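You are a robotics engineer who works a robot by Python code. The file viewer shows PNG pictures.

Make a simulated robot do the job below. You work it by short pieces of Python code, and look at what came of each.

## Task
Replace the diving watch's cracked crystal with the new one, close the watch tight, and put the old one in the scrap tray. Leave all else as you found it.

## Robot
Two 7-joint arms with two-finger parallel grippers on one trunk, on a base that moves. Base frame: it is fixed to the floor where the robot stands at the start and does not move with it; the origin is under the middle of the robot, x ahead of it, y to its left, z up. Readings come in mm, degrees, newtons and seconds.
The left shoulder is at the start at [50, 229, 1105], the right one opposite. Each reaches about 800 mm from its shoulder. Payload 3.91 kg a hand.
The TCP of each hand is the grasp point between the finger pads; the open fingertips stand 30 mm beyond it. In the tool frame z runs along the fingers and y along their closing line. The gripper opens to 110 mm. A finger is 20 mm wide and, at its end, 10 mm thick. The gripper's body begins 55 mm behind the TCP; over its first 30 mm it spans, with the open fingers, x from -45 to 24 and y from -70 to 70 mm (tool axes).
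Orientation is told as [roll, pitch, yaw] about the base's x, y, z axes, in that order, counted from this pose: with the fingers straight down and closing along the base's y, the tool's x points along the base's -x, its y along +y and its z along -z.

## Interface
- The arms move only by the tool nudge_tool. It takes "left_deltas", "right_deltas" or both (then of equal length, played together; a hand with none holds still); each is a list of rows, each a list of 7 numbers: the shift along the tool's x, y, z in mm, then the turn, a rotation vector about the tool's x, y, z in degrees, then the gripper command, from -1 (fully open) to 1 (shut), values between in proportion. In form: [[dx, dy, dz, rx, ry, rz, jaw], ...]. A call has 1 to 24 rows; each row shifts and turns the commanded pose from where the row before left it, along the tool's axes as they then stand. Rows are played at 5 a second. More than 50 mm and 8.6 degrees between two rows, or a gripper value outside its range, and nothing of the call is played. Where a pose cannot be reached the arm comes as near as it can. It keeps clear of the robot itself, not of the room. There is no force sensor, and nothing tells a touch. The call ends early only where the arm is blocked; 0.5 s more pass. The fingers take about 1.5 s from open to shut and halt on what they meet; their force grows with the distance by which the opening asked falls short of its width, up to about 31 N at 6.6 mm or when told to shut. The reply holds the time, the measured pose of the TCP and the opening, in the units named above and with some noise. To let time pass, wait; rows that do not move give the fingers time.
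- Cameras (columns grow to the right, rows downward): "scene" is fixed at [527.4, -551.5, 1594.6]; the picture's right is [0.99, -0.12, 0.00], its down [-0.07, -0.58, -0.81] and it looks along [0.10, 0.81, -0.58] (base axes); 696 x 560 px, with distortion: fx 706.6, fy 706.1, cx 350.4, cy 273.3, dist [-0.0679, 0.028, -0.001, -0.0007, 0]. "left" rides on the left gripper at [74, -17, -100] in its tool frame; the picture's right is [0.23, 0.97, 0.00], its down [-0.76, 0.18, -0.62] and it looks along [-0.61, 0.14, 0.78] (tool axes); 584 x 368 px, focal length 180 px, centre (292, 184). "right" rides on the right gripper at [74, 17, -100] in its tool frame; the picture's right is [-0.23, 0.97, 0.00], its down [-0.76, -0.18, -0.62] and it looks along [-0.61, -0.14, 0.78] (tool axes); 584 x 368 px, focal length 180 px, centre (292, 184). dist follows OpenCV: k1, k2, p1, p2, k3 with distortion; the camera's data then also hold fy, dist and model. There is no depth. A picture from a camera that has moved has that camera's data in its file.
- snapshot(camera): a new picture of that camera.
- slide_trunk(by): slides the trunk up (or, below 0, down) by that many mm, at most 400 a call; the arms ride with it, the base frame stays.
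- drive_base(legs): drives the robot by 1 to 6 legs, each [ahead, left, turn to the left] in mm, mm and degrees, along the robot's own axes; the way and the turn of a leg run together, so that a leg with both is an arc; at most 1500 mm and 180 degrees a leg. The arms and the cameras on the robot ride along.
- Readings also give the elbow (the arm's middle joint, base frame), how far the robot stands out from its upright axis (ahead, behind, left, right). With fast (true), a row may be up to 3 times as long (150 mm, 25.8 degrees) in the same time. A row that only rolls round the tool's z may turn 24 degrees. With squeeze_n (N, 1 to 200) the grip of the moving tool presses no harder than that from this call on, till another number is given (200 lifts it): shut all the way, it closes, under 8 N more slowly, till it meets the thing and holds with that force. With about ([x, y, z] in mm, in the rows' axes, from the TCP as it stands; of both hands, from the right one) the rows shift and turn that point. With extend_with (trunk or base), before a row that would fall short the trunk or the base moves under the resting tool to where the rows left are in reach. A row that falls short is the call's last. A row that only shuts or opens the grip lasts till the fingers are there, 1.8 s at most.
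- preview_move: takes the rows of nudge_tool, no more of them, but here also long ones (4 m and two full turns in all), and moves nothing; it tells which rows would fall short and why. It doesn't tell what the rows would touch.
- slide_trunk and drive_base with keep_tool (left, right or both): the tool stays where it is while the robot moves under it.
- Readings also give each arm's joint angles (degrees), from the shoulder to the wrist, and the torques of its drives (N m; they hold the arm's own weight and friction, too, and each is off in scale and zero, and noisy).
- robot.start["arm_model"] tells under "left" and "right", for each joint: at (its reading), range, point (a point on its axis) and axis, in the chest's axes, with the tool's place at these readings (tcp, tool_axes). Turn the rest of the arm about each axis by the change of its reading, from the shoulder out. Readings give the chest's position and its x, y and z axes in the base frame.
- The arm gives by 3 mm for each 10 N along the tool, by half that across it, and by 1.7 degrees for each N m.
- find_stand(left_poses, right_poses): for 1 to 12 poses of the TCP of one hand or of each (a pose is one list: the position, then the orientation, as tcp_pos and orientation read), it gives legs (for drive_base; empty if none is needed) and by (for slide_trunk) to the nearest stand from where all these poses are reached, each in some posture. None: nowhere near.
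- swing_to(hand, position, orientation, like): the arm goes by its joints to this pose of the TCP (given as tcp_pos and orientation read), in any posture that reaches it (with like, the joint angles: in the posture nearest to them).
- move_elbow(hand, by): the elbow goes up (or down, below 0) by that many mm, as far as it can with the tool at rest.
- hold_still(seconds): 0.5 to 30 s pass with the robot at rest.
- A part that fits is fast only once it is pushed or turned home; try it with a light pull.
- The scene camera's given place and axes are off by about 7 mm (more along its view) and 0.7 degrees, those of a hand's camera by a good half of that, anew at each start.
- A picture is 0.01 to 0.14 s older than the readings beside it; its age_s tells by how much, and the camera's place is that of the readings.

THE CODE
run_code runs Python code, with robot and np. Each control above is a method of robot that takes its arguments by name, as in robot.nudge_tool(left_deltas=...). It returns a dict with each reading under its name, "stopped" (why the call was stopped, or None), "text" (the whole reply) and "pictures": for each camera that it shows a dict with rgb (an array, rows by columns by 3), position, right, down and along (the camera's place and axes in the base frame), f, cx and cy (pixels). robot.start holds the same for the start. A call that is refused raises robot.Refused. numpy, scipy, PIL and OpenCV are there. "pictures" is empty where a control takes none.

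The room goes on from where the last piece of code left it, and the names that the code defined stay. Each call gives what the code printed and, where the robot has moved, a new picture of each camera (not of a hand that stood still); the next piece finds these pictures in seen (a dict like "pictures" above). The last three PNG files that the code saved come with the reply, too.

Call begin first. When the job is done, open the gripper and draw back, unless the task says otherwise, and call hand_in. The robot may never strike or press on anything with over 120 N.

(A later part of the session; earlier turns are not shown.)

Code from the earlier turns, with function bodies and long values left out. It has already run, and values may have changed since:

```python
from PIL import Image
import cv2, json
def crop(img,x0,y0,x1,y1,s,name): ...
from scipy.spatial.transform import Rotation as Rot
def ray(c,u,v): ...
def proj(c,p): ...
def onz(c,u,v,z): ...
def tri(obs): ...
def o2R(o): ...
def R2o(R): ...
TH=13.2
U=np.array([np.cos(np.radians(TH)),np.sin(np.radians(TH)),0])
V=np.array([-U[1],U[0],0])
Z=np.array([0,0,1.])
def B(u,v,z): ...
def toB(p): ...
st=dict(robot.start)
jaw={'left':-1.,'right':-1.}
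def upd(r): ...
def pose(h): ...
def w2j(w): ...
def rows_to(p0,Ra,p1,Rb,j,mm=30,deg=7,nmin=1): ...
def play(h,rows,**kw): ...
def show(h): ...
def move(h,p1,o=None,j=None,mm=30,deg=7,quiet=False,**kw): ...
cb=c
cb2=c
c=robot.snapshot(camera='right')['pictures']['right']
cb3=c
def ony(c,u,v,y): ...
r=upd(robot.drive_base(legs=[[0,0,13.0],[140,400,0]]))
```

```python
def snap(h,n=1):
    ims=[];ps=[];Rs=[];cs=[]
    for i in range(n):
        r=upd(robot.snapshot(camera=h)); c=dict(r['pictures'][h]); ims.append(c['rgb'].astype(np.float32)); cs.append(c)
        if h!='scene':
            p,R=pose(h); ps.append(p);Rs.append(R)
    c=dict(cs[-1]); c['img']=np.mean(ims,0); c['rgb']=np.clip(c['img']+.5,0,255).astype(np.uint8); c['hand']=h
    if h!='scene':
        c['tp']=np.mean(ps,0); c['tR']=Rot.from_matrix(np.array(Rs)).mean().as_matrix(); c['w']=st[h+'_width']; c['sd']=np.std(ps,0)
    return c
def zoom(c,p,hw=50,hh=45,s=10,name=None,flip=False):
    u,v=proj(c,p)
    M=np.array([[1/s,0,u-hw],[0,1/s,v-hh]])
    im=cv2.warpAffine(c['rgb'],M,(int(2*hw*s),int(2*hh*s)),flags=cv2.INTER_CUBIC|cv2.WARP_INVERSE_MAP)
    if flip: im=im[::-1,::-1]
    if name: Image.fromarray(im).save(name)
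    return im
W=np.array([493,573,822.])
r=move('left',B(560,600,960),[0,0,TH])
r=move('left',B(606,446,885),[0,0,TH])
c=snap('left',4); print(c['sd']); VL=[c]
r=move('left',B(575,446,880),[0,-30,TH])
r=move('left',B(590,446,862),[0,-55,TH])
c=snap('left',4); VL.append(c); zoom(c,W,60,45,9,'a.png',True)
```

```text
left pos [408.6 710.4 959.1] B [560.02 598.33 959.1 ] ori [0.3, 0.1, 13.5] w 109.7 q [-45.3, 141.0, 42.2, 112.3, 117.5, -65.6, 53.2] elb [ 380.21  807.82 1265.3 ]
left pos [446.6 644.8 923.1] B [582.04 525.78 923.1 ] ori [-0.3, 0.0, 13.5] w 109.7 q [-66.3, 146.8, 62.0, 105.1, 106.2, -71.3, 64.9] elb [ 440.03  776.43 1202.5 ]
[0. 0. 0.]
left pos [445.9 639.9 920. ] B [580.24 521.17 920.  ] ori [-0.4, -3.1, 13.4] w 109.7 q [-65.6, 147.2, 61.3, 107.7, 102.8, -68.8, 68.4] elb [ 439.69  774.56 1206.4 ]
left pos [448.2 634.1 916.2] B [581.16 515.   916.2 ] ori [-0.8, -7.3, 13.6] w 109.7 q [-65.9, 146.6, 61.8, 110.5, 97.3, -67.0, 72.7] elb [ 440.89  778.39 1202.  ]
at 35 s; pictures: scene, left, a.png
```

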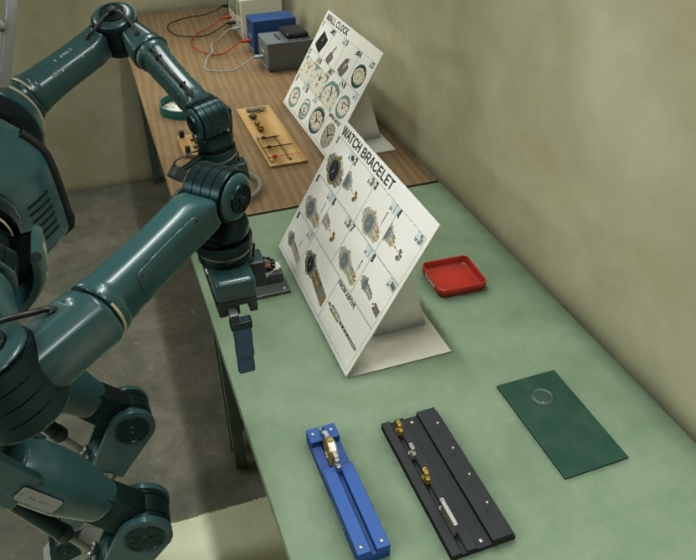

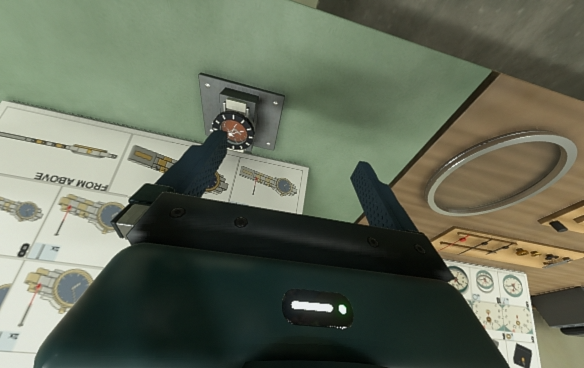

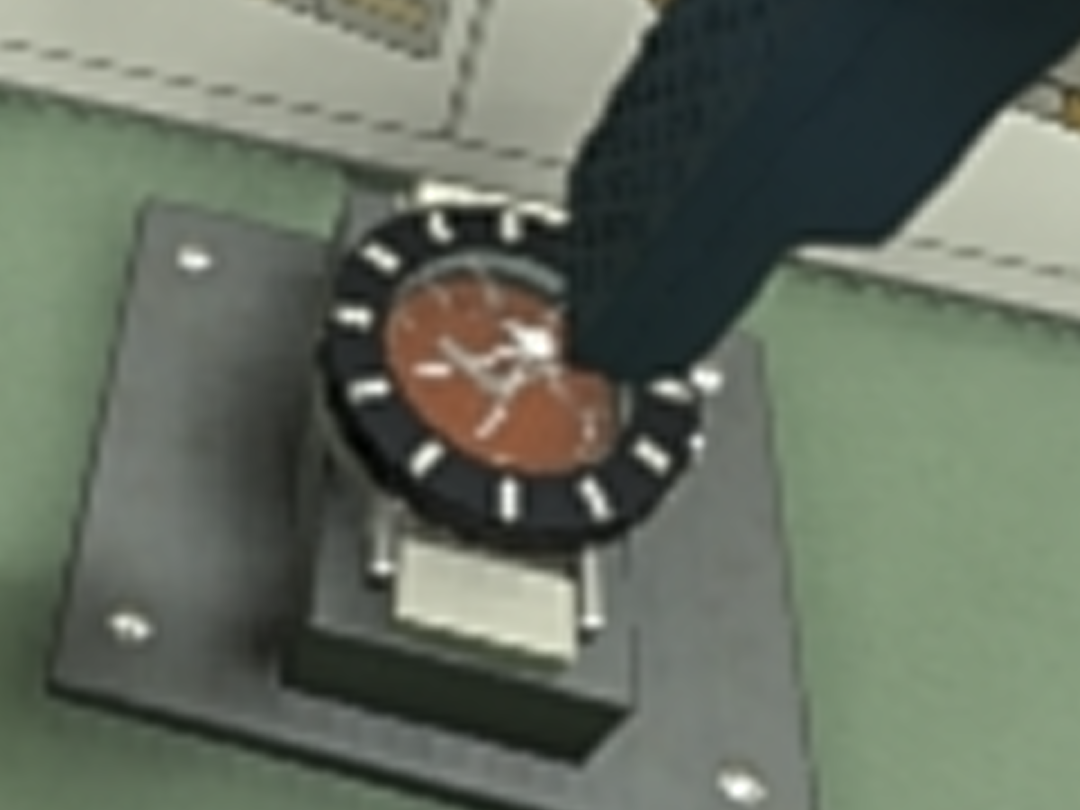

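```python
from scipy.optimize import least_squares
AM=robot.start['arm_model']
def fk(h,q,full=False):
    m=AM[h]; R=np.eye(3); t=np.zeros(3); pts=[]
    for i in range(7):
        a=np.array(m['axis'][i]);a=a/np.linalg.norm(a);p=np.array(m['point'][i])
        pts.append(R@p+t)
        Ri=Rot.from_rotvec(a*np.radians(q[i]-m['at'][i])).as_matrix()
        t=t+R@(p-Ri@p); R=R@Ri
    tp=R@np.array(m['tcp'])+t; tR=R@np.array(m['tool_axes']).T
    return (tp,tR,np.array(pts)) if full else (tp,tR)
def chest(): return np.array(st['chest position']),np.array(st['chest axes']).T
def chest_at(u,v,hd,z): return B(u,v,z),Rot.from_euler('z',TH+hd,degrees=True).as_matrix()
def ik_all(h,p,R,ch=None,n=30,seed=0,q0s=None):
    cp,cR=ch if ch is not None else chest()
    pl=cR.T@(np.array(p)-cp); Rl=cR.T@R
    lo,hi=np.array(AM[h]['range']).T; rng=np.random.default_rng(seed); out=[]
    def f(q):
        tp,tR=fk(h,q); return np.r_[tp-pl,Rot.from_matrix(Rl.T@tR).as_rotvec(degrees=True)*3]
    for q0 in (q0s if q0s is not None else [lo+(hi-lo)*rng.uniform(.1,.9,7) for i in range(n)]):
        s=least_squares(f,np.clip(q0,lo+.1,hi-.1),bounds=(lo,hi),max_nfev=40)
        if np.linalg.norm(s.fun)<1:
            q=s.x; pts=fk(h,q,True)[2]@cR.T+cp
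            out.append((float(np.minimum(q-lo,hi-q)[:6].min()),q,pts))
    return sorted(out,key=lambda x:-x[0])
cp,cR=chest()
for h in('left','right'):
    tp,tR=fk(h,st[h+'_joint angles']); print(h,cR@tp+cp,pose(h)[0])
import time; t=time.time()
for h in('left','right'):
    for m,q,pts in ik_all(h,B(611,446,830),o2R([0,0,TH]),n=24)[:12]: print(h,round(m),q.round(),toB(pts[3]).round())
print(time.time()-t)
a=robot.snapshot(camera='left')['pictures']['left']['rgb'].astype(float);b=robot.snapshot(camera='left')['pictures']['left']['rgb'].astype(float);print('noise',np.std(a-b))
```

```text
left [448.72 634.91 916.53] [448.2 634.1 916.2]
right [ 465.72  161.43 1020.43] [ 465.7  161.1 1021.3]
left 40 [  92.   20. -107.   89.  -88.   74. -111.] [ 490.  708. 1103.]
left 34 [ 85.  21. -97.  89.  85. -81.  69.] [ 486.  715. 1070.]
left 24 [ 74.  21. -83.  89.  75. -91.  67.] [ 477.  715. 1021.]
left 12 [  61.   17.  -65.   89. -119.  103. -118.] [459. 698. 961.]
left 5 [  54.   14.  -55.   89.   52. -110.   58.] [444. 679. 929.]
left 4 [  52.   13.  -53.   89.   50. -111.   56.] [441. 674. 923.]
left 3 [  52.   12.  -52.   89.   49. -112.   56.] [439. 672. 920.]
left 1 [  50.   10.  -49.   89.   45. -114.   54.] [435. 664. 912.]
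left 1 [  49.   10.  -48.   89.   45. -114.   54.] [433. 663. 910.]
left 0 [ 118.   -0. -147.   89.  135.  -43.   53.] [ 473.  610. 1230.]
right 26 [ 79.   3. -89.  73.  79. -87.  71.] [ 494.  170. 1039.]
right 25 [  89.    2. -104.   73.  -87.   77. -108.] [ 500.  175. 1089.]
right 24 [ 75.   2. -84.  73.  74. -91.  70.] [ 489.  171. 1021.]
right 22 [  95.   -1. -113.   73.  -78.   70. -109.] [ 499.  185. 1120.]
right 10 [ 110.  -11. -137.   73.  132.  -53.   61.] [ 477.  238. 1191.]
right 8 [  58.   -3.  -59.   73.   48. -107.   61.] [456. 199. 945.]
right 8 [  58.   -3.  -59.   73. -132.  107. -119.] [456. 200. 944.]
right 1 [  49.  -10.  -45.   73.   30. -114.   52.] [428. 232. 914.]
right 0 [  48.  -11.  -42.   73.   26. -115.   49.] [423. 239. 909.]
12.840073585510254
noise 1.6953021335265621
at 35 s; pictures: none, as the robot has not moved
```

```python
class Short(Exception): pass
def move(h,p1,o=None,j=None,mm=30,deg=7,quiet=False,check=True,**kw):
    p0,Ra=pose(h); p1=np.array(p1,float)
    Rb=Ra if o is None else (o if np.shape(o)==(3,3) else o2R(o))
    if j is not None: jaw[h]=j
    r=play(h,rows_to(p0,Ra,p1,Rb,jaw[h],mm,deg),**kw)
    if not quiet: show(h)
    p,R=pose(h); e=np.linalg.norm(p-p1); ea=np.degrees(Rot.from_matrix(R.T@Rb).magnitude())
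    if check and (r.get('stopped') or e>8 or ea>3):
        print(r['text']); raise Short(f'{h} off by {e:.1f} mm {ea:.1f} deg')
    return r
r=move('left',B(520,660,1000),[0,0,TH])
r=move('left',B(470,800,1010),[0,0,TH])
sol=ik_all('left',B(520,640,1000),o2R([0,0,TH]),q0s=[np.array([100,40,-100,100,87,-90,69.])])
print(sol[0][1])
r=upd(robot.swing_to(hand='left',position=B(520,640,1000).tolist(),orientation=[0,0,TH],like=sol[0][1].tolist())); show('left'); print(r['text'][:300])
```

```text
left pos [356.5 762.4 996.6] B [521.18 660.85 996.6 ] ori [0.0, 0.1, 12.7] w 109.7 q [-43.4, 120.9, 51.6, 119.0, 111.1, -82.7, 50.4] elb [ 320.12  879.64 1216.  ]
left pos [ 275.5  883.8 1013.1] B [ 470.04  797.54 1013.1 ] ori [0.2, -0.3, 13.2] w 109.7 q [-27.6, 91.6, 46.9, 119.3, 100.7, -105.8, 32.0] elb [ 214.24  931.8  1116.2 ]
[107.47  61.3  -92.82 119.45 103.51 -96.72  58.98]
left pos [360.3 740.9 999.4] B [519.97 639.05 999.4 ] ori [0.0, 0.1, 13.2] w 109.7 q [102.8, 61.4, -88.0, 119.8, 102.1, -98.4, 59.6] elb [ 352.98  885.7  1143.4 ]
time_s: 42.5
left_tcp_pos: [360.3, 740.9, 999.4]
left_orientation: [0.0, 0.1, 13.2]
left_width: 109.7
left_joint angles: [102.8, 61.4, -88.0, 119.8, 102.1, -98.4, 59.6]
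left_joint torques: [9.69, -0.04, 5.83, -0.27, 0.01, -0.05, 0.03]
left_elbow: [141.4, 942.9, 1143.4]
right_tcp_pos: [466.5, 162.5,
at 43 s; pictures: scene, left
```

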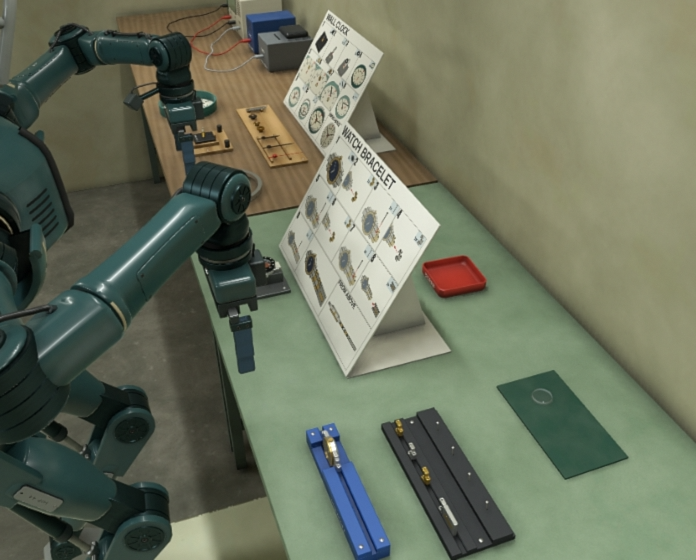

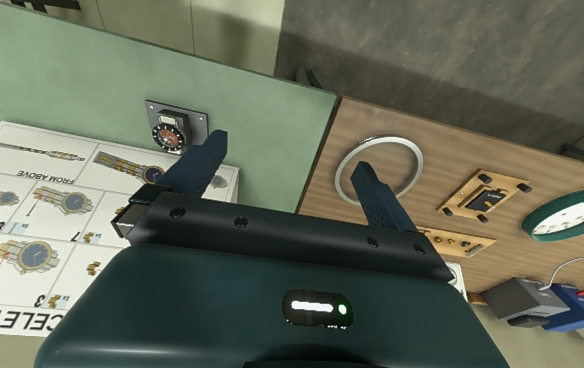

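```python
r=move('left',B(570,500,950),[0,0,TH])
r=move('left',B(606,446,885),[0,0,TH])
def bright_centroid(c,uv,r=3):
    g=c['rgb'].astype(float).mean(2); u,v=uv
    for it in range(4):
        iu,iv=int(round(u)),int(round(v)); pa=g[iv-r:iv+r+1,iu-r:iu+r+1]
        w=np.clip(pa-np.median(pa)-10,0,None); yy,xx=np.mgrid[iv-r:iv+r+1,iu-r:iu+r+1]
        u,v=(w*xx).sum()/w.sum(),(w*yy).sum()/w.sum()
    return np.array([u,v])
ref=None
for i in range(10):
    upd(robot.hold_still(seconds=1)); c=snap('left')
    g=c['img'].mean(2)[70:180,240:350].astype(np.float32)
    if ref is None: ref=g
    Mw=np.eye(2,3,dtype=np.float32); cv2.findTransformECC(ref,g,Mw,cv2.MOTION_TRANSLATION)
    print(st['time_s'],toB(c['tp']),st['left_orientation'],st['chest position'],Mw[:,2],proj(c,W))
```

```text
left pos [439.5 617.9 952. ] B [568.99 501.21 952.  ] ori [0.1, 0.1, 13.1] w 109.7 q [98.5, 34.0, -92.9, 105.9, 97.4, -90.0, 71.8] elb [ 456.4   781.01 1140.6 ]
left pos [488.6 572.8 885.9] B [606.49 446.09 885.9 ] ori [0.0, -0.3, 13.1] w 109.7 q [91.1, 22.1, -96.0, 92.1, 90.6, -84.3, 70.1] elb [ 485.37  722.35 1103.6 ]
46.5 [606.32 446.24 885.8 ] [-0.1, -0.4, 13.1] [46.2, 417.1, 1100.9] [-0.  0.] [291.35 143.04]
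47.5 [606.42 446.21 885.8 ] [-0.1, -0.4, 13.1] [46.2, 417.1, 1100.9] [ 0.02 -0.04] [291.34 143.05]
48.5 [606.42 446.21 885.8 ] [-0.1, -0.4, 13.1] [46.2, 417.1, 1100.9] [ 0.04 -0.01] [291.45 143.09]
49.5 [606.42 446.21 885.8 ] [-0.1, -0.4, 13.1] [46.2, 417.1, 1100.9] [ 0.02 -0.02] [291.35 143.05]
50.5 [606.42 446.21 885.8 ] [-0.1, -0.4, 13.1] [46.2, 417.1, 1100.9] [ 0.01 -0.03] [291.35 143.04]
51.5 [606.42 446.21 885.8 ] [-0.1, -0.4, 13.1] [46.2, 417.1, 1100.9] [ 0.03 -0.02] [291.35 143.04]
52.5 [606.32 446.24 885.8 ] [-0.1, -0.4, 13.1] [46.2, 417.1, 1100.9] [ 0.01 -0.02] [291.35 143.04]
53.5 [606.32 446.24 885.8 ] [-0.1, -0.4, 13.1] [46.2, 417.1, 1100.9] [ 0.   -0.02] [291.35 143.04]
54.5 [606.32 446.24 885.8 ] [-0.1, -0.4, 13.1] [46.2, 417.1, 1100.9] [ 0.   -0.02] [291.35 143.04]
55.5 [606.32 446.24 885.8 ] [-0.1, -0.4, 13.1] [46.2, 417.1, 1100.9] [ 0.02 -0.02] [291.35 143.04]
at 55 s; pictures: scene, left
```

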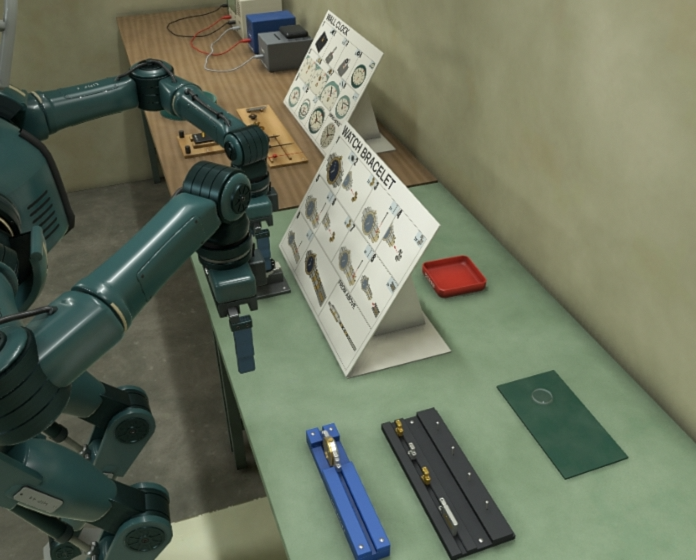

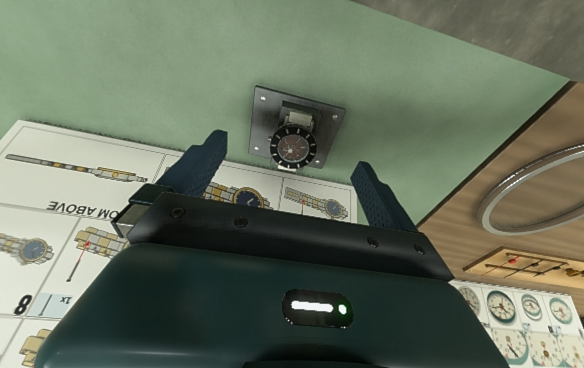

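```python
VL=[snap('left',3)]
for yaw,uvz in [(-45,(608,446,880)),(-90,(608,446,875)),(-150,(608,446,875)),(-60,(595,470,870)),(45,(608,446,880)),(90,(608,446,875)),(0,(608,446,862))]:
    move('left',B(*uvz),[0,0,TH+yaw]); VL.append(snap('left',3))
move('left',B(590,446,875),[0,-30,TH]); VL.append(snap('left',3))
move('left',B(595,446,858),[0,-58,TH]); VL.append(snap('left',4))
zoom(VL[-1],W,60,40,9,'a.png',True); zoom(VL[-2],W,60,45,9,'b.png',True); zoom(VL[-3],W,50,45,10,'c.png',True)
```

```text
left pos [491.2 572.8 878.7] B [609.02 445.5  878.7 ] ori [-0.2, 0.2, -31.5] w 109.7 q [89.3, 21.7, -95.6, 91.0, 89.5, -84.2, 24.9] elb [ 487.41  718.79 1098.2 ]
left pos [490.2 573.3 874.4] B [608.16 446.22 874.4 ] ori [0.2, -0.2, -76.9] w 109.7 q [88.6, 21.9, -95.7, 91.4, 88.5, -83.6, -20.2] elb [ 487.4   720.03 1097.6 ]
left pos [490.5 572.7 876.6] B [608.32 445.56 876.6 ] ori [-0.1, 0.2, -137.0] w 109.7 q [88.4, 21.5, -95.5, 91.2, 88.1, -84.2, -80.0] elb [ 485.74  715.59 1098.6 ]
left pos [471.6 594.1 870.3] B [594.8  470.71 870.3 ] ori [-0.1, -0.1, -46.5] w 109.7 q [87.1, 27.1, -95.0, 97.1, 86.8, -83.9, 10.8] elb [ 477.18  746.97 1092.6 ]
left pos [489.6 572.8 878.2] B [607.46 445.87 878.2 ] ori [0.0, 0.1, 58.3] w 109.7 q [86.8, 22.1, -92.9, 91.4, 87.0, -86.0, 114.8] elb [ 486.16  720.01 1087.7 ]
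left pos [490.2 572.4 875.3] B [607.96 445.34 875.3 ] ori [0.3, 0.1, 103.3] w 109.7 q [85.8, 21.8, -92.8, 90.9, 86.2, -85.7, 159.7] elb [ 483.86  719.83 1088.3 ]
left pos [490.5 573.9 862.4] B [608.59 446.73 862.4 ] ori [0.1, 0.0, 12.7] w 109.7 q [85.6, 21.7, -94.9, 90.7, 85.8, -83.6, 69.1] elb [ 485.49  718.01 1086.6 ]
left pos [472.5 568.9 874.6] B [589.92 445.97 874.6 ] ori [0.0, -29.9, 13.5] w 109.7 q [89.5, 25.5, -102.5, 115.5, 53.6, -80.9, 96.6] elb [ 482.65  737.47 1099.9 ]
left pos [476.9 568.1 858. ] B [594.03 444.19 858.  ] ori [0.4, -58.5, 12.6] w 109.7 q [84.7, 21.6, -115.6, 121.2, 14.8, -90.9, 114.6] elb [ 484.1   719.57 1069.2 ]
at 75 s; pictures: scene, left, a.png, b.png, c.png
```

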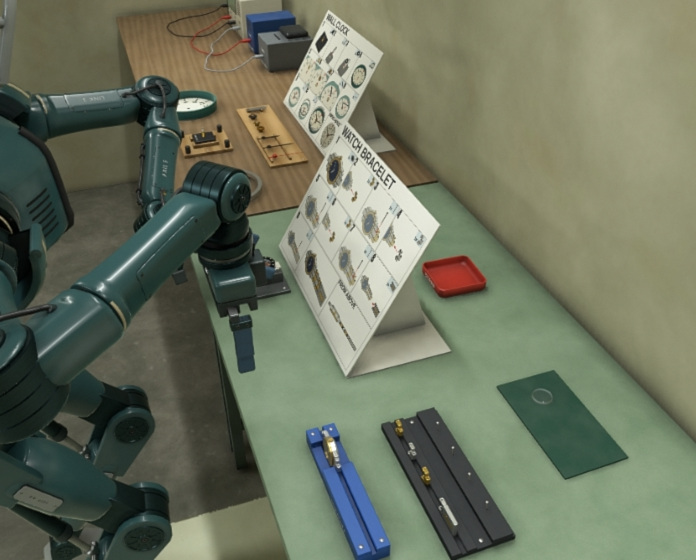

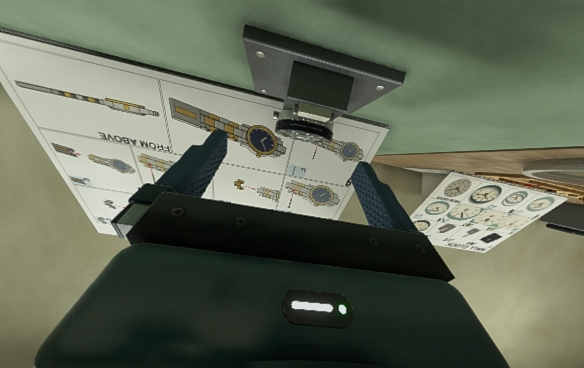

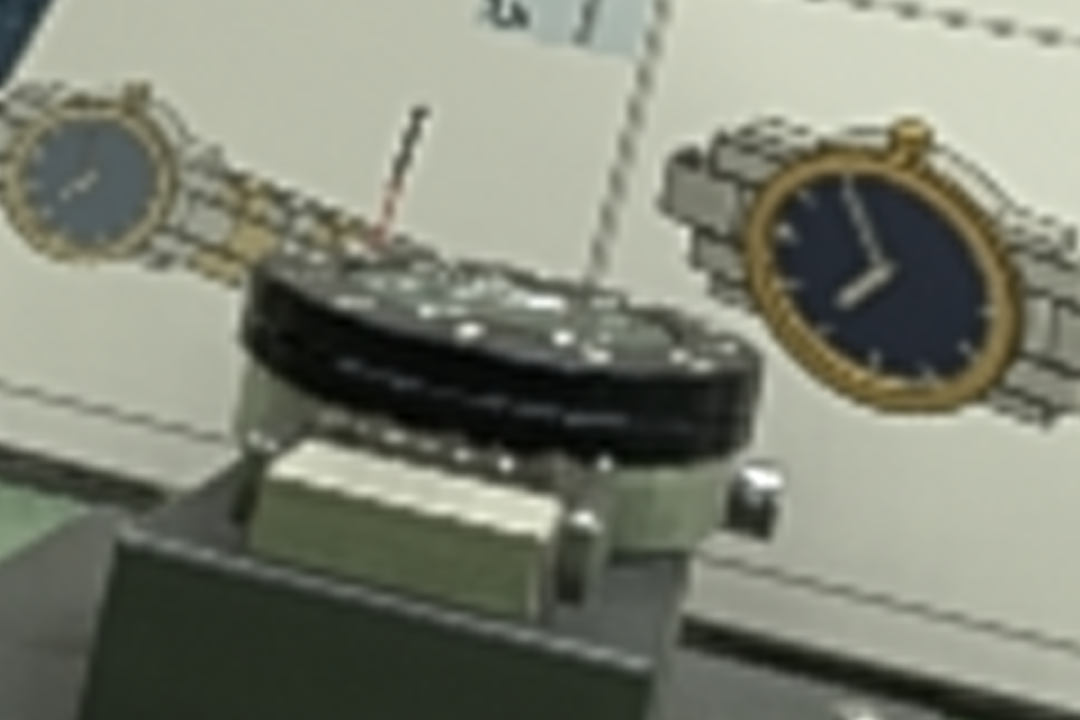

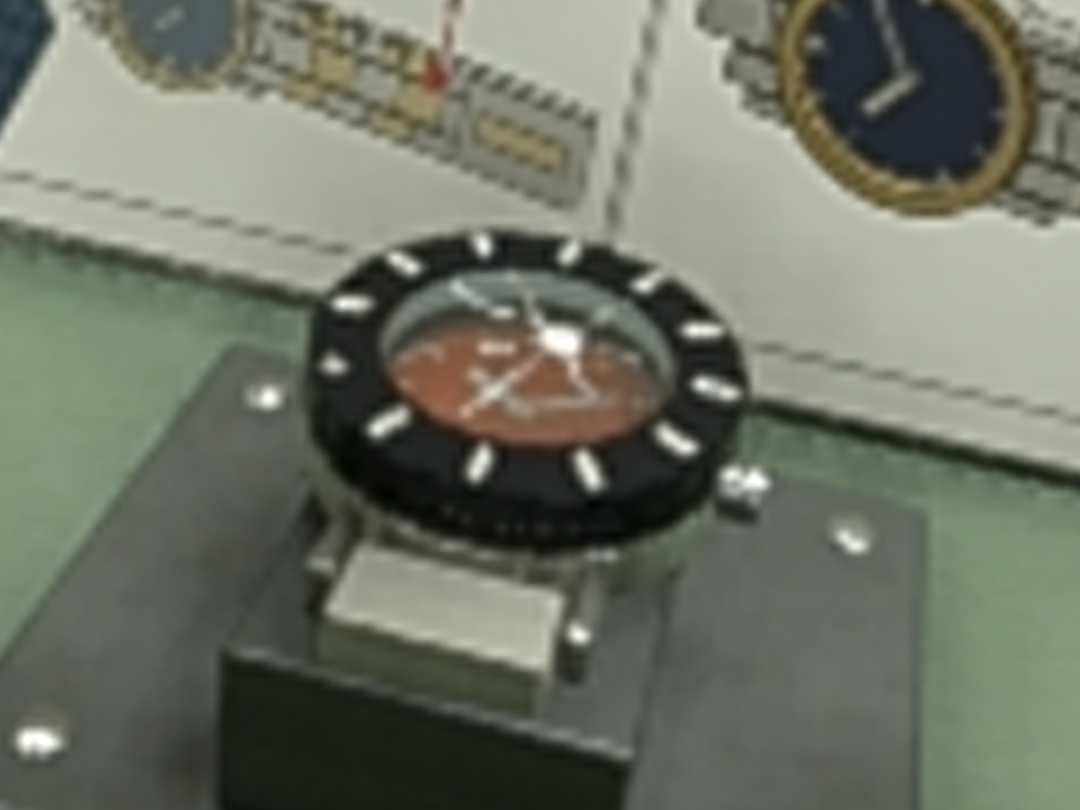

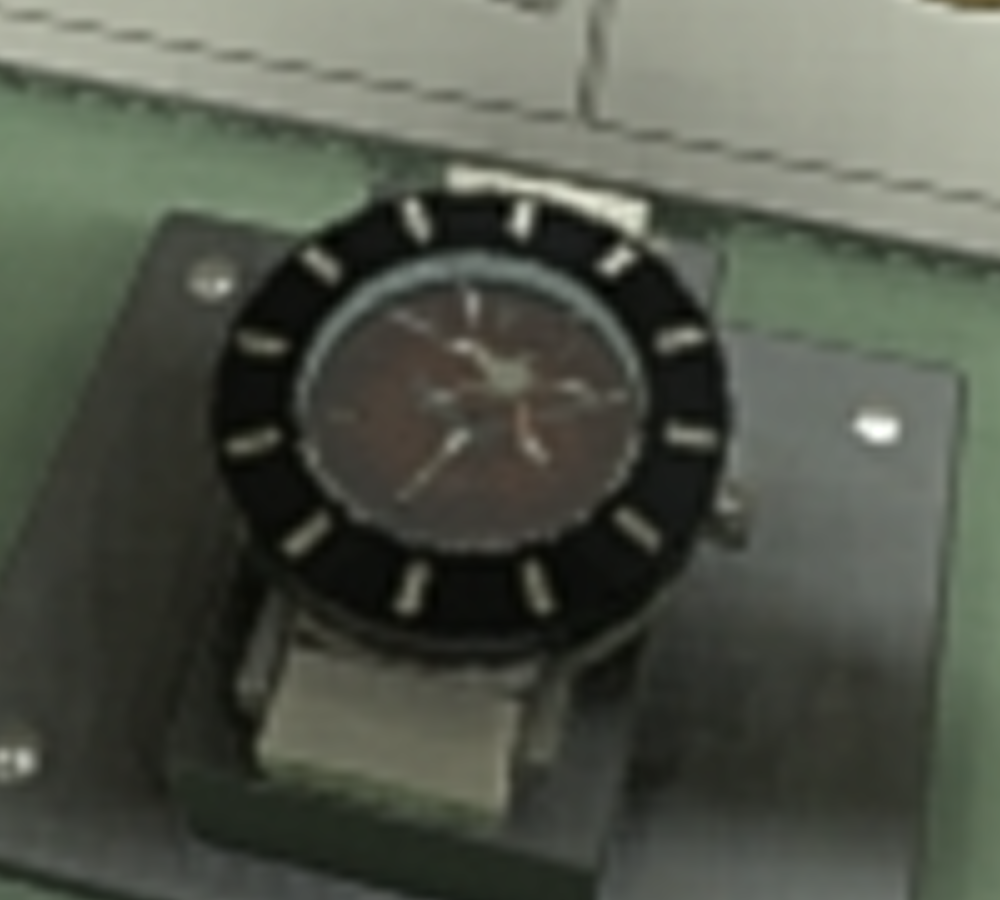

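```python
move('left',B(590,446,880),[0,-30,TH]); move('left',B(600,446,890),[0,0,TH])
# nominal mount from the given camera data
def mount_of(c):
    Rc=np.array([c['right'],c['down'],c['along']]).T
    return c['tR'].T@(c['position']-c['tp']), c['tR'].T@Rc
ms=[mount_of(c) for c in VL]
MT={'left':(np.mean([m[0] for m in ms],0),Rot.from_matrix(np.array([m[1] for m in ms])).mean().as_matrix())}
print(MT['left'],np.std([m[0] for m in ms],0))
COR={'left':np.zeros(7),'right':np.zeros(7)}
def cam(c,x=None,dp=None):
    h=c['hand']; x=COR[h] if x is None else x
    t,Rm=MT[h]; tp,tR=c['tp'],c['tR']
    if dp is not None: tp=tp+dp[:3]; tR=Rot.from_rotvec(dp[3:6],degrees=True).as_matrix()@tR
    Rc=tR@Rm@Rot.from_rotvec(x[3:6],degrees=True).as_matrix()
    d=dict(c); d.update(position=tp+tR@(t+x[:3]),right=Rc[:,0],down=Rc[:,1],along=Rc[:,2],f=c['f']+x[6]); return d
def rect(c,ctr,half=35,s=10,ax=None):
    # top view: image up = +u, image right = -v
    a,b=(U,V) if ax is None else ax
    n=int(2*half*s); g=(np.arange(n)+.5)/s-half
    Pw=ctr[None,None,:]-g[:,None,None]*a-g[None,:,None]*b
    uv=proj(c,Pw.reshape(-1,3)).reshape(n,n,2).astype(np.float32)
    return cv2.remap(c['rgb'],uv[...,0],uv[...,1],cv2.INTER_CUBIC)
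def mosaic(ims,nc,name):
    while len(ims)%nc: ims=ims+[np.zeros_like(ims[0])]
    Image.fromarray(np.vstack([np.hstack(ims[i:i+nc]) for i in range(0,len(ims),nc)])).save(name)
mosaic([rect(cam(c),W,35,5) for c in VL[:9]],3,'a.png')
```

```text
left pos [473.6 571.3 878.9] B [591.54 448.06 878.9 ] ori [-0.1, -29.7, 13.5] w 109.7 q [89.6, 26.3, -101.8, 115.8, 54.2, -81.0, 95.8] elb [ 476.88  742.63 1100.7 ]
left pos [481.7 571.8 892.1] B [599.54 446.7  892.1 ] ori [-0.5, 0.2, 13.2] w 109.7 q [88.5, 22.8, -93.6, 93.8, 88.7, -85.6, 71.1] elb [ 486.9   724.05 1104.2 ]
(array([ 73.48, -17.64, -99.34]), array([[ 0.23, -0.76, -0.61],
       [ 0.97,  0.18,  0.14],
       [ 0.  , -0.62,  0.78]])) [0.88 0.84 0.85]
at 78 s; pictures: scene, left, a.png
```

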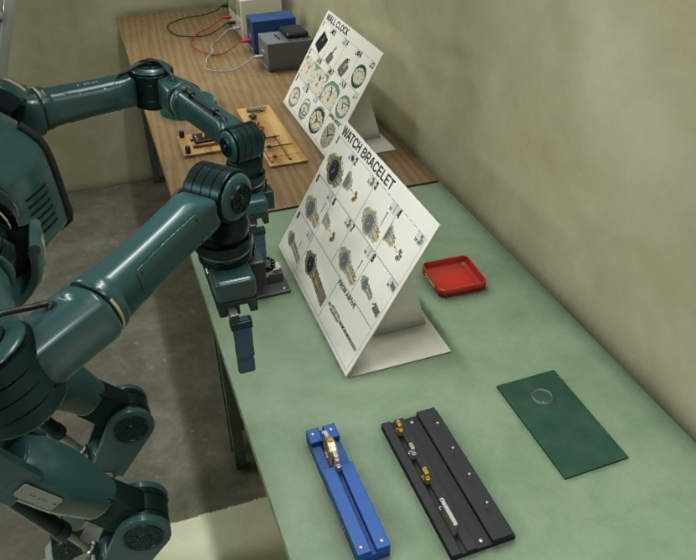

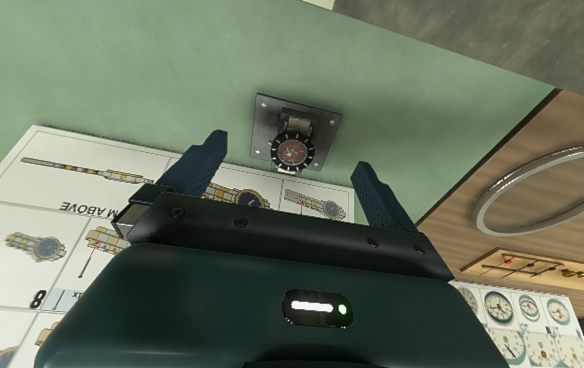

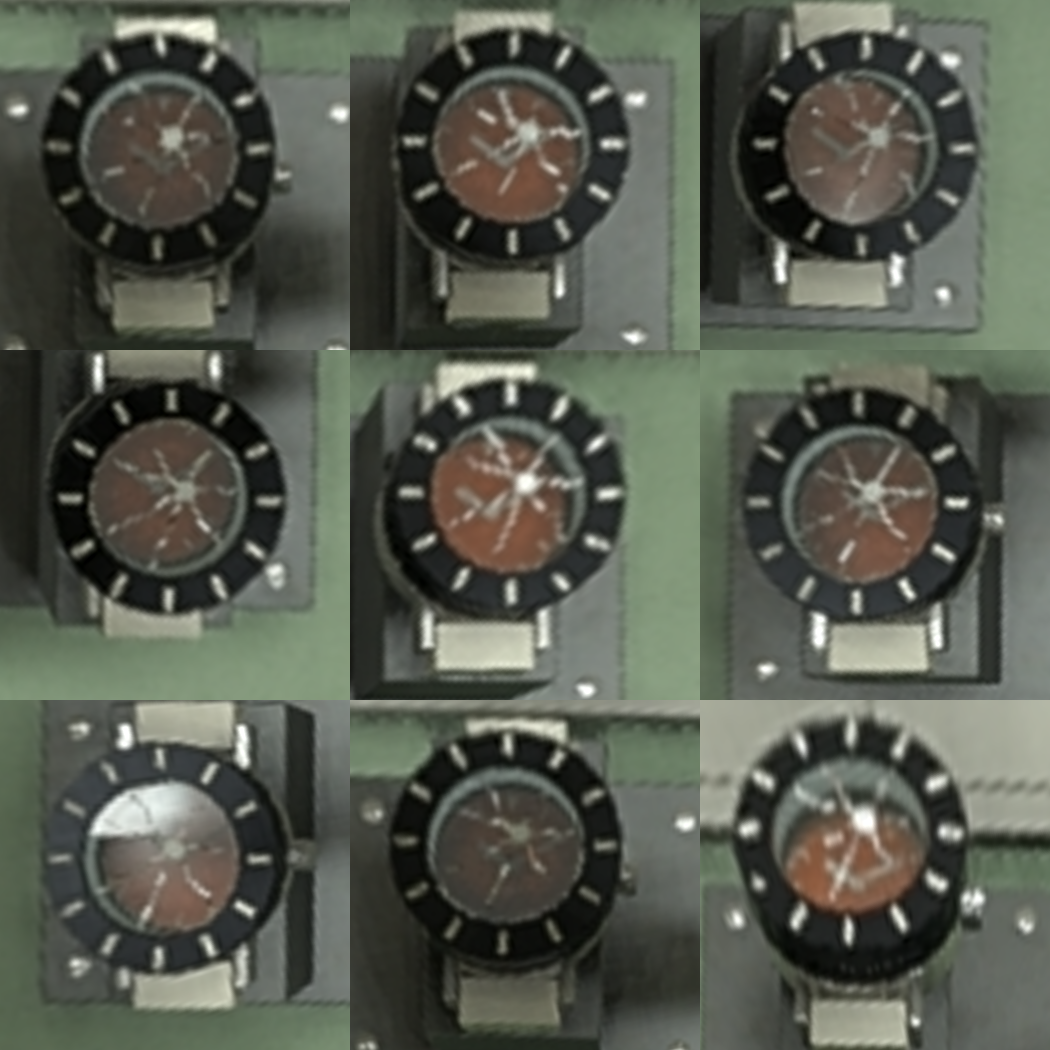

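```python
from scipy import ndimage as ndi
def marks3(ctr,r,ph,n=Z):
    a=np.radians(ph+30*np.arange(12)); return ctr+r*(np.cos(a)[:,None]*U+np.sin(a)[:,None]*V)
def find_marks(c,ctr,r=19.7,search=8,ph0=None):
    cc=cam(c); g=c['img'].mean(2); gs=ndi.gaussian_filter(g,.7)
    best=None
    du=np.arange(-search,search+.1,.5); D=np.array([a*U+b*V for a in du for b in du])
    for ph in (np.arange(0,30,2.) if ph0 is None else [ph0]):
        M=marks3(ctr,r,ph)[None]+D[:,None]; N=marks3(ctr,r,ph+15)[None]+D[:,None]
        f=lambda X:(lambda uv:ndi.map_coordinates(gs,[uv[:,1],uv[:,0]],order=1).reshape(-1,12))(proj(cc,X.reshape(-1,3)))
        sc=np.sort(f(M)-1.5*f(N),1)[:,1:10].mean(1); i=sc.argmax()
        if best is None or sc[i]>best[0]: best=(sc[i],ph,D[i])
    sc,ph,d=best; out=[]
    for p in marks3(ctr+d,r,ph):
        for it in range(3):
            rad=p-(ctr+d); rad[2]=0; rad/=np.linalg.norm(rad); tan=np.cross(Z,rad)
            a,b=np.meshgrid(np.linspace(-2.8,2.8,23),np.linspace(-2.8,2.8,23))
            X=p+a[...,None]*rad+b[...,None]*tan; uv=proj(cc,X.reshape(-1,3))
            I=ndi.map_coordinates(g,[uv[:,1],uv[:,0]],order=1).reshape(a.shape)
            bg=np.minimum(np.maximum(I[:3].mean(0),I[-3:].mean(0)),255)[None,:]
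            w=np.clip(I-bg-.15*(I.max()-np.median(I)),0,None)
            if w.sum()<=0: break
            p=p+(w*a).sum()/w.sum()*rad+(w*b).sum()/w.sum()*tan
        out.append(proj(cc,p))
    return np.array(out),ph,d,sc
obs=[]
for c in VL[:9]:
    uv,ph,d,sc=find_marks(c,W+[0,0,0],search=9,ph0=-1.); obs.append(uv); print(ph,toB(d),round(sc))
def camraw(c,x):
    Rc0=np.array([c['right'],c['down'],c['along']]).T; t,Rm=MT[c['hand']]
    Rc=Rc0@Rot.from_rotvec(x[3:6],degrees=True).as_matrix(); d=dict(c)
    d.update(position=c['position']+Rc0@Rm.T@x[:3],right=Rc[:,0],down=Rc[:,1],along=Rc[:,2],f=c['f']+x[6]); return d
for nm,cf in (('tcp',cam),('raw',camraw)):
    def res(y):
        x=np.r_[y[:6],0]
        return np.r_[np.concatenate([(proj(cf(c,x),marks3(y[6:9],y[9],y[10]))-o).ravel() for c,o in zip(VL,obs)]),y[:3]/4*.3,y[3:6]/.5*.3]
    s=least_squares(res,np.r_[np.zeros(6),W,19.7,0],loss='soft_l1',f_scale=.5)
    e=s.fun[:-6].reshape(-1,12,2); print(nm,s.x,toB(s.x[6:9]),'rms',e.std()); print(e.mean(1).T); print(e.std(1).T)
```

```text
-1.0 [5.5 3.  0. ] 57
-1.0 [6.5 2.  0. ] 73
-1.0 [6. 2. 0.] 63
-1.0 [5. 1. 0.] 84
-1.0 [6.5 3.  0. ] 79
-1.0 [4.5 3.5 0. ] 62
-1.0 [3.5 3.  0. ] 41
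-1.0 [6. 4. 0.] 55
-1.0 [9. 5. 0.] 90
tcp [  2.67  -2.82  -2.91  -0.85   0.33   0.08 497.22 576.5  826.16  19.98  -0.62] [615.72 447.73 826.16] rms 0.4439461767956567
[[ 0.26  0.38  0.36 -0.05 -0.25  0.18 -0.34  0.04 -1.24]
 [ 0.11 -0.48  0.6   0.11  0.02  0.28 -0.   -0.5  -0.17]]
[[0.17 0.13 0.18 0.06 0.26 0.15 0.17 0.23 0.29]
 [0.22 0.07 0.19 0.08 0.1  0.08 0.08 0.21 0.11]]
raw [ -0.25  -4.55  -7.02   0.32   1.09  -0.24 497.86 576.11 826.57  20.12  -0.03] [616.26 447.21 826.57] rms 0.4846557266083346
[[ 0.34 -0.94  0.33 -0.18  0.21 -0.21  0.24 -0.38  0.28]
 [-0.33  0.98  0.01 -0.3  -0.1  -0.59  0.75  0.04  0.08]]
[[0.18 0.13 0.16 0.14 0.29 0.13 0.25 0.23 0.36]
 [0.12 0.08 0.21 0.06 0.16 0.14 0.11 0.25 0.13]]
at 78 s; pictures: none, as the robot has not moved
```

```python
for c in VL:
    t,Rm=mount_of(c); print(t,Rot.from_matrix(MT['left'][1].T@Rm).as_rotvec(degrees=True))
def grip(h,w=None,j=None,n=1,**kw):
    jaw[h]=w2j(w) if j is None else j
    r=upd(robot.nudge_tool(**{h+'_deltas':[[0,0,0,0,0,0,jaw[h]]]*n},**kw)); return r
move('left',B(560,446,930),[0,0,TH])
FL=[]
for w in (110,80,50,25,0):
    grip('left',w); upd(robot.hold_still(seconds=.5)); FL.append(snap('left',3)); print(st['left_width'],toB(FL[-1]['tp']))
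ims=[cv2.resize(c['rgb'][100:240,170:410],None,fx=3,fy=3,interpolation=cv2.INTER_CUBIC) for c in FL]
mosaic(ims,2,'a.png')
```

```text
[ 71.57 -18.16 -98.27] [0.12 0.11 0.04]
[ 74.61 -16.77 -99.08] [0.01 0.02 0.01]
[  72.87  -16.9  -100.31] [ 0.1  -0.02  0.02]
[ 73.57 -16.67 -99.71] [ 0.05  0.1  -0.16]
[ 73.   -17.86 -99.  ] [-0.06 -0.06  0.  ]
[ 73.39 -17.71 -99.77] [-0.04 -0.02  0.07]
[ 74.85 -18.52 -97.97] [-0.11  0.   -0.12]
[ 73.94 -17.71 -98.73] [ 0.03 -0.01  0.05]
[ 73.66 -19.33 -99.69] [-0.1  -0.14  0.09]
[  73.33  -16.72 -100.84] [ 0.    0.01 -0.  ]
left pos [442.1 561.2 929.4] B [558.57 445.42 929.4 ] ori [0.4, -0.1, 13.1] w 109.7 q [92.9, 24.8, -90.5, 103.5, 92.5, -90.5, 78.8] elb [ 482.53  737.4  1115.  ]
109.7 [558.74 445.28 928.9 ]
80.0 [558.74 445.28 928.9 ]
50.0 [558.74 445.28 928.9 ]
25.0 [558.74 445.28 928.9 ]
0.3 [558.74 445.28 928.9 ]
at 85 s; pictures: scene, left, a.png
```

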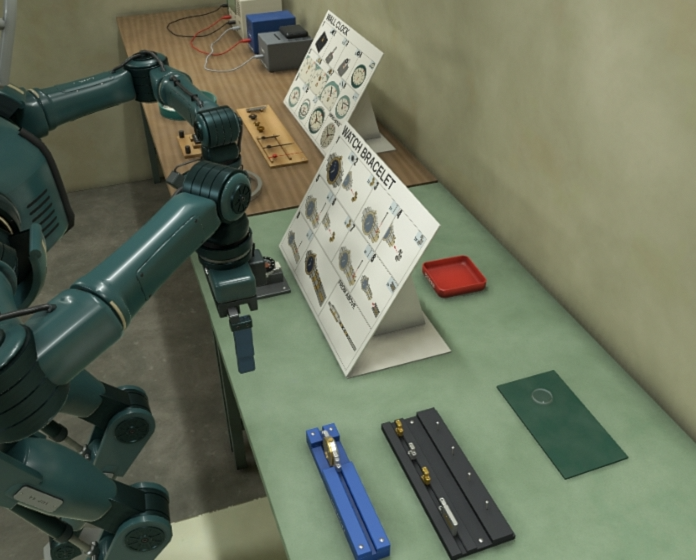

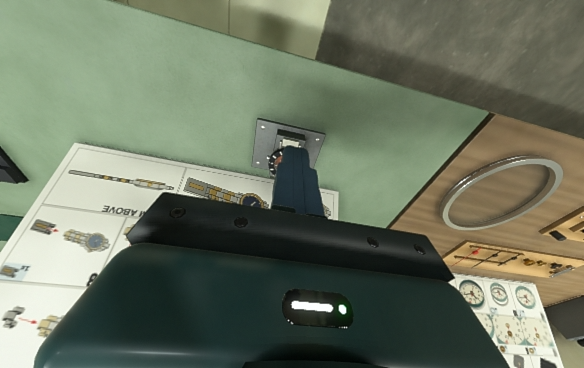

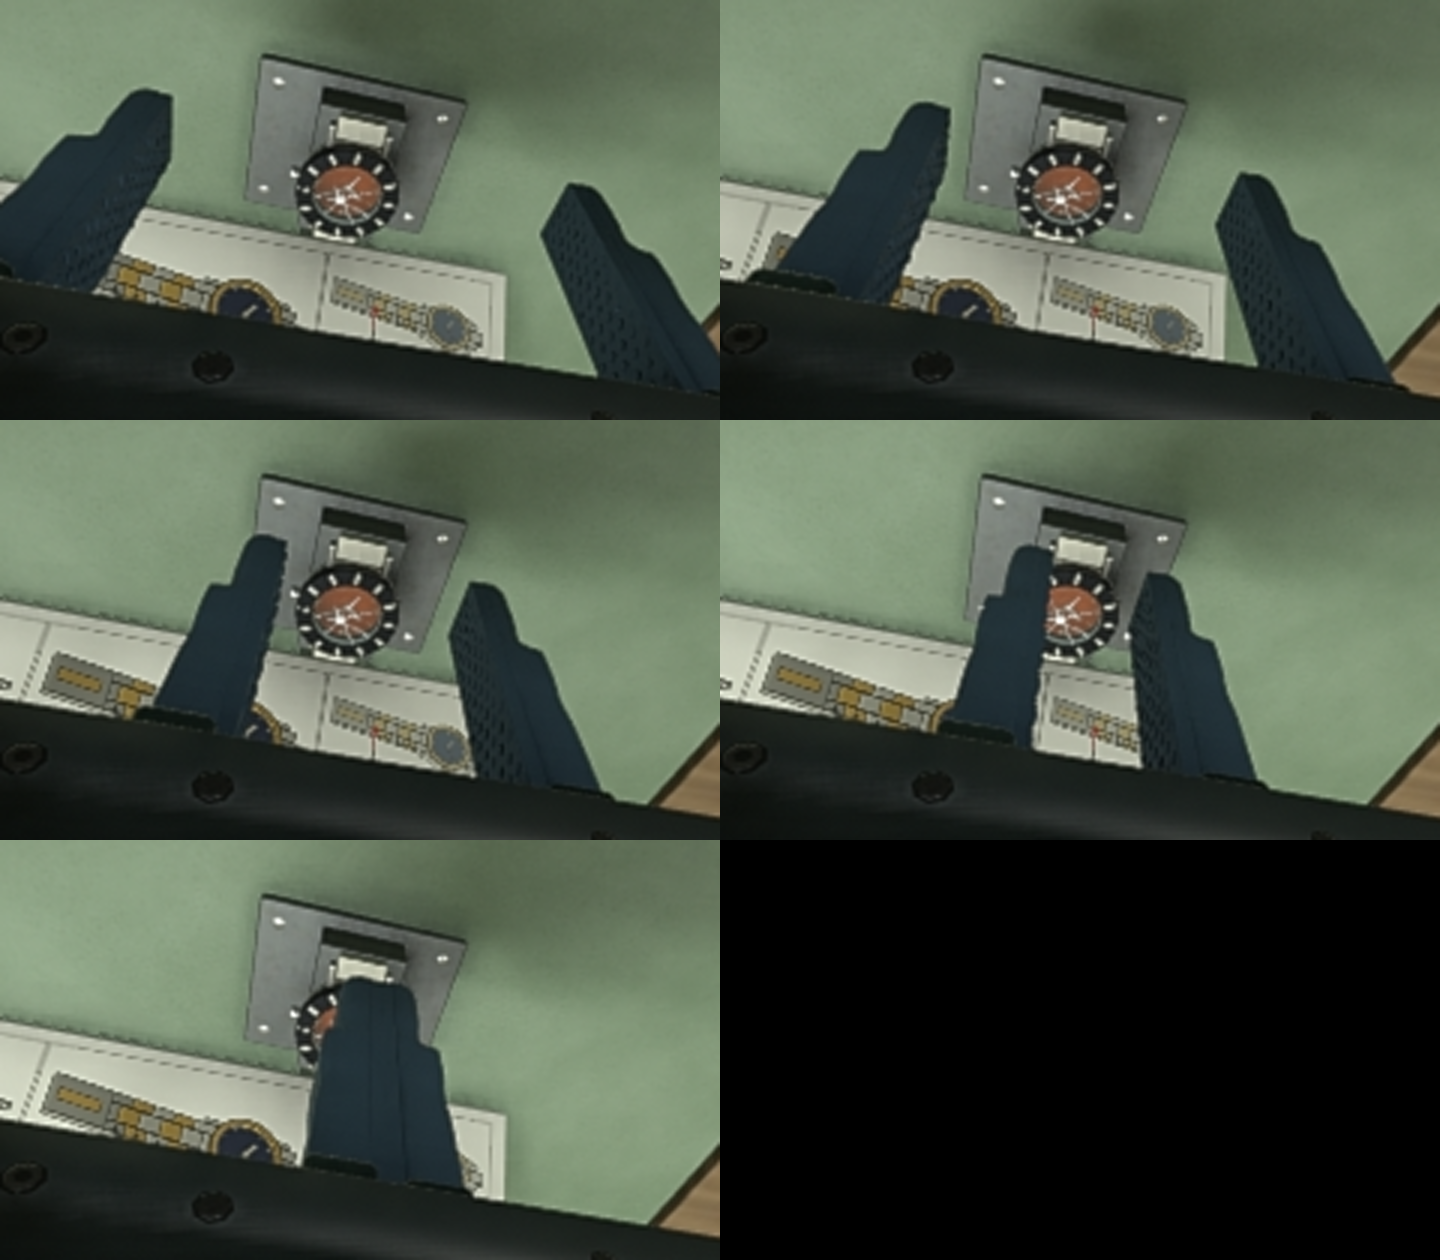

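```python
grip('left',110)
COR['left']=np.array([2.67,-2.82,-2.91,-.85,.33,.08,0])
def tproj(c,pt,x=None):
    return proj(cam(c,x),np.asarray(pt,float)@c['tR'].T+c['tp'])
def ov(c,ctr_uv,hw,hh,s,pts=(),lines=(),col=(255,0,0)):
    u,v=ctr_uv; M=np.array([[1/s,0,u-hw],[0,1/s,v-hh]])
    im=cv2.warpAffine(c['rgb'],M,(int(2*hw*s),int(2*hh*s)),flags=cv2.INTER_CUBIC|cv2.WARP_INVERSE_MAP)
    f=lambda p:tuple(int(round(16*t)) for t in ((p[0]-u+hw)*s,(p[1]-v+hh)*s))
    for p in pts: cv2.circle(im,f(p),32,col,-1,cv2.LINE_AA,4)
    for l in lines:
        for a,b in zip(l[:-1],l[1:]): cv2.line(im,f(a),f(b),col,1,cv2.LINE_AA,4)
    return im
ims=[]
for sg in(-1,1):
  for c in FL[:3]:
    w=c['w']/2*sg
    l=tproj(c,[[10,w,10],[10,w,30],[-10,w,30],[-10,w,10]]); l2=tproj(c,[[10,w,30],[10,w+10*sg,30],[10,w+10*sg,20]])
    ims.append(ov(c,tproj(c,[0,w,25]),18,22,13,lines=[l,l2]))
mosaic(ims,3,'a.png')
```

```text
at 87 s; pictures: scene, left, a.png
```

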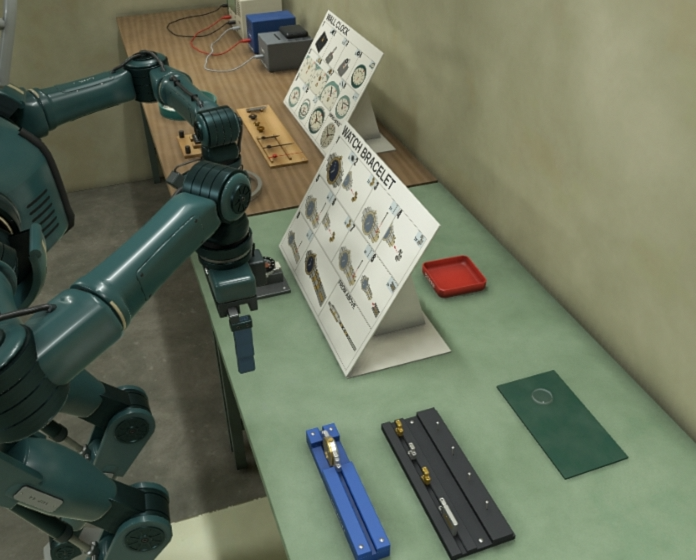

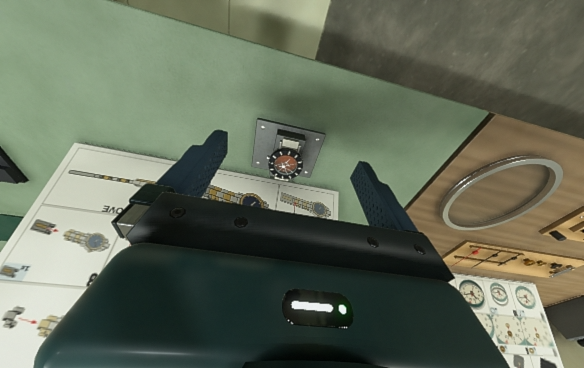

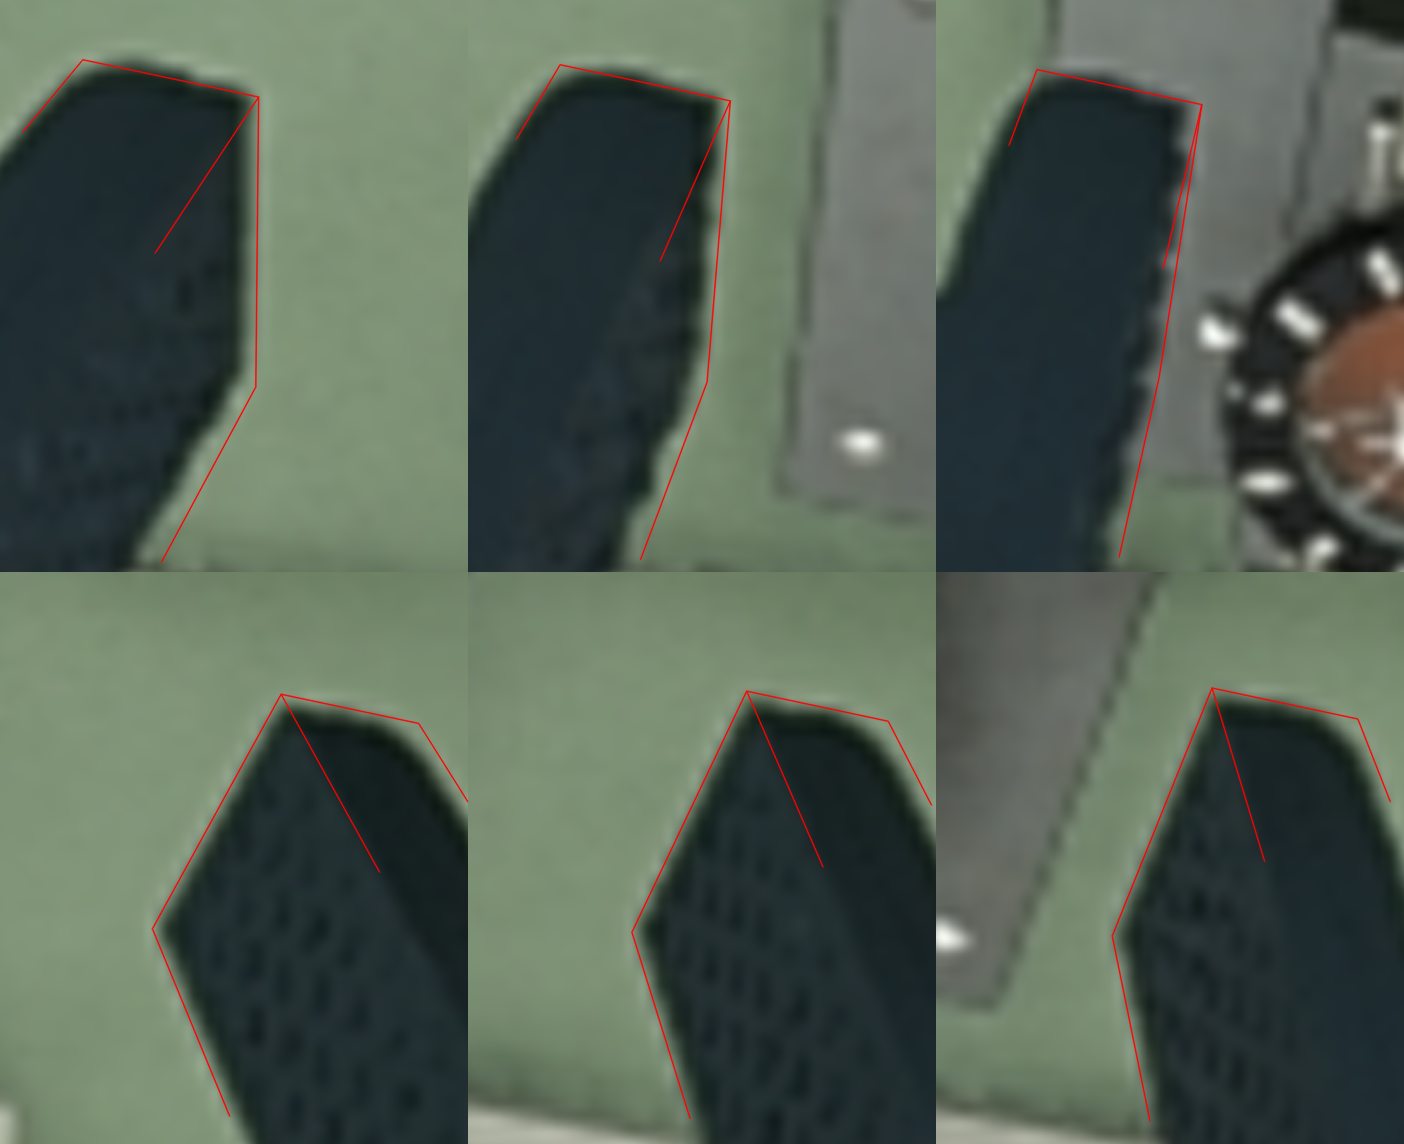

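```python
def fuse(c):
    if 'tp0' not in c:
        c['tp0']=c['tp'].copy(); c['tR0']=c['tR'].copy()
    t,Rm=MT[c['hand']]; Rc=np.array([c['right'],c['down'],c['along']]).T
    R2=Rot.from_matrix(np.array([c['tR0'],Rc@Rm.T])).mean().as_matrix()
    c['tR']=R2; c['tp']=(c['tp0']+c['position']-R2@t)/2; return c
W=np.array([497.22,576.5,826.16])
grip('left',84)
move('left',W+[0,0,50],[0,0,TH+90],quiet=True)
VL2=[]
for i,yaw in enumerate(range(90,-241,-30)):
    move('left',W+[0,0,(33,40)[i%2]],[0,0,TH+yaw],quiet=True); upd(robot.hold_still(seconds=.5)); VL2.append(snap('left',2))
move('left',W+[0,0,45],[0,0,TH-120],quiet=True); move('left',W+[0,0,45],[0,0,TH])
ms=[mount_of(c) for c in VL+VL2+[FL[0]]]
print(np.mean([m[0] for m in ms],0),np.std([m[0] for m in ms],0))
mosaic([rect(cam(c),W,30,5) for c in VL2],4,'a.png')
```

```text
left pos [497.8 576.8 871.1] B [616.36 447.89 871.1 ] ori [-0.2, -0.2, 13.5] w 83.5 q [87.0, 21.4, -95.1, 89.1, 87.1, -83.4, 68.7] elb [ 487.78  716.85 1094.  ]
[ 73.64 -17.44 -99.33] [0.98 0.81 0.9 ]
at 121 s; pictures: scene, left, a.png
```

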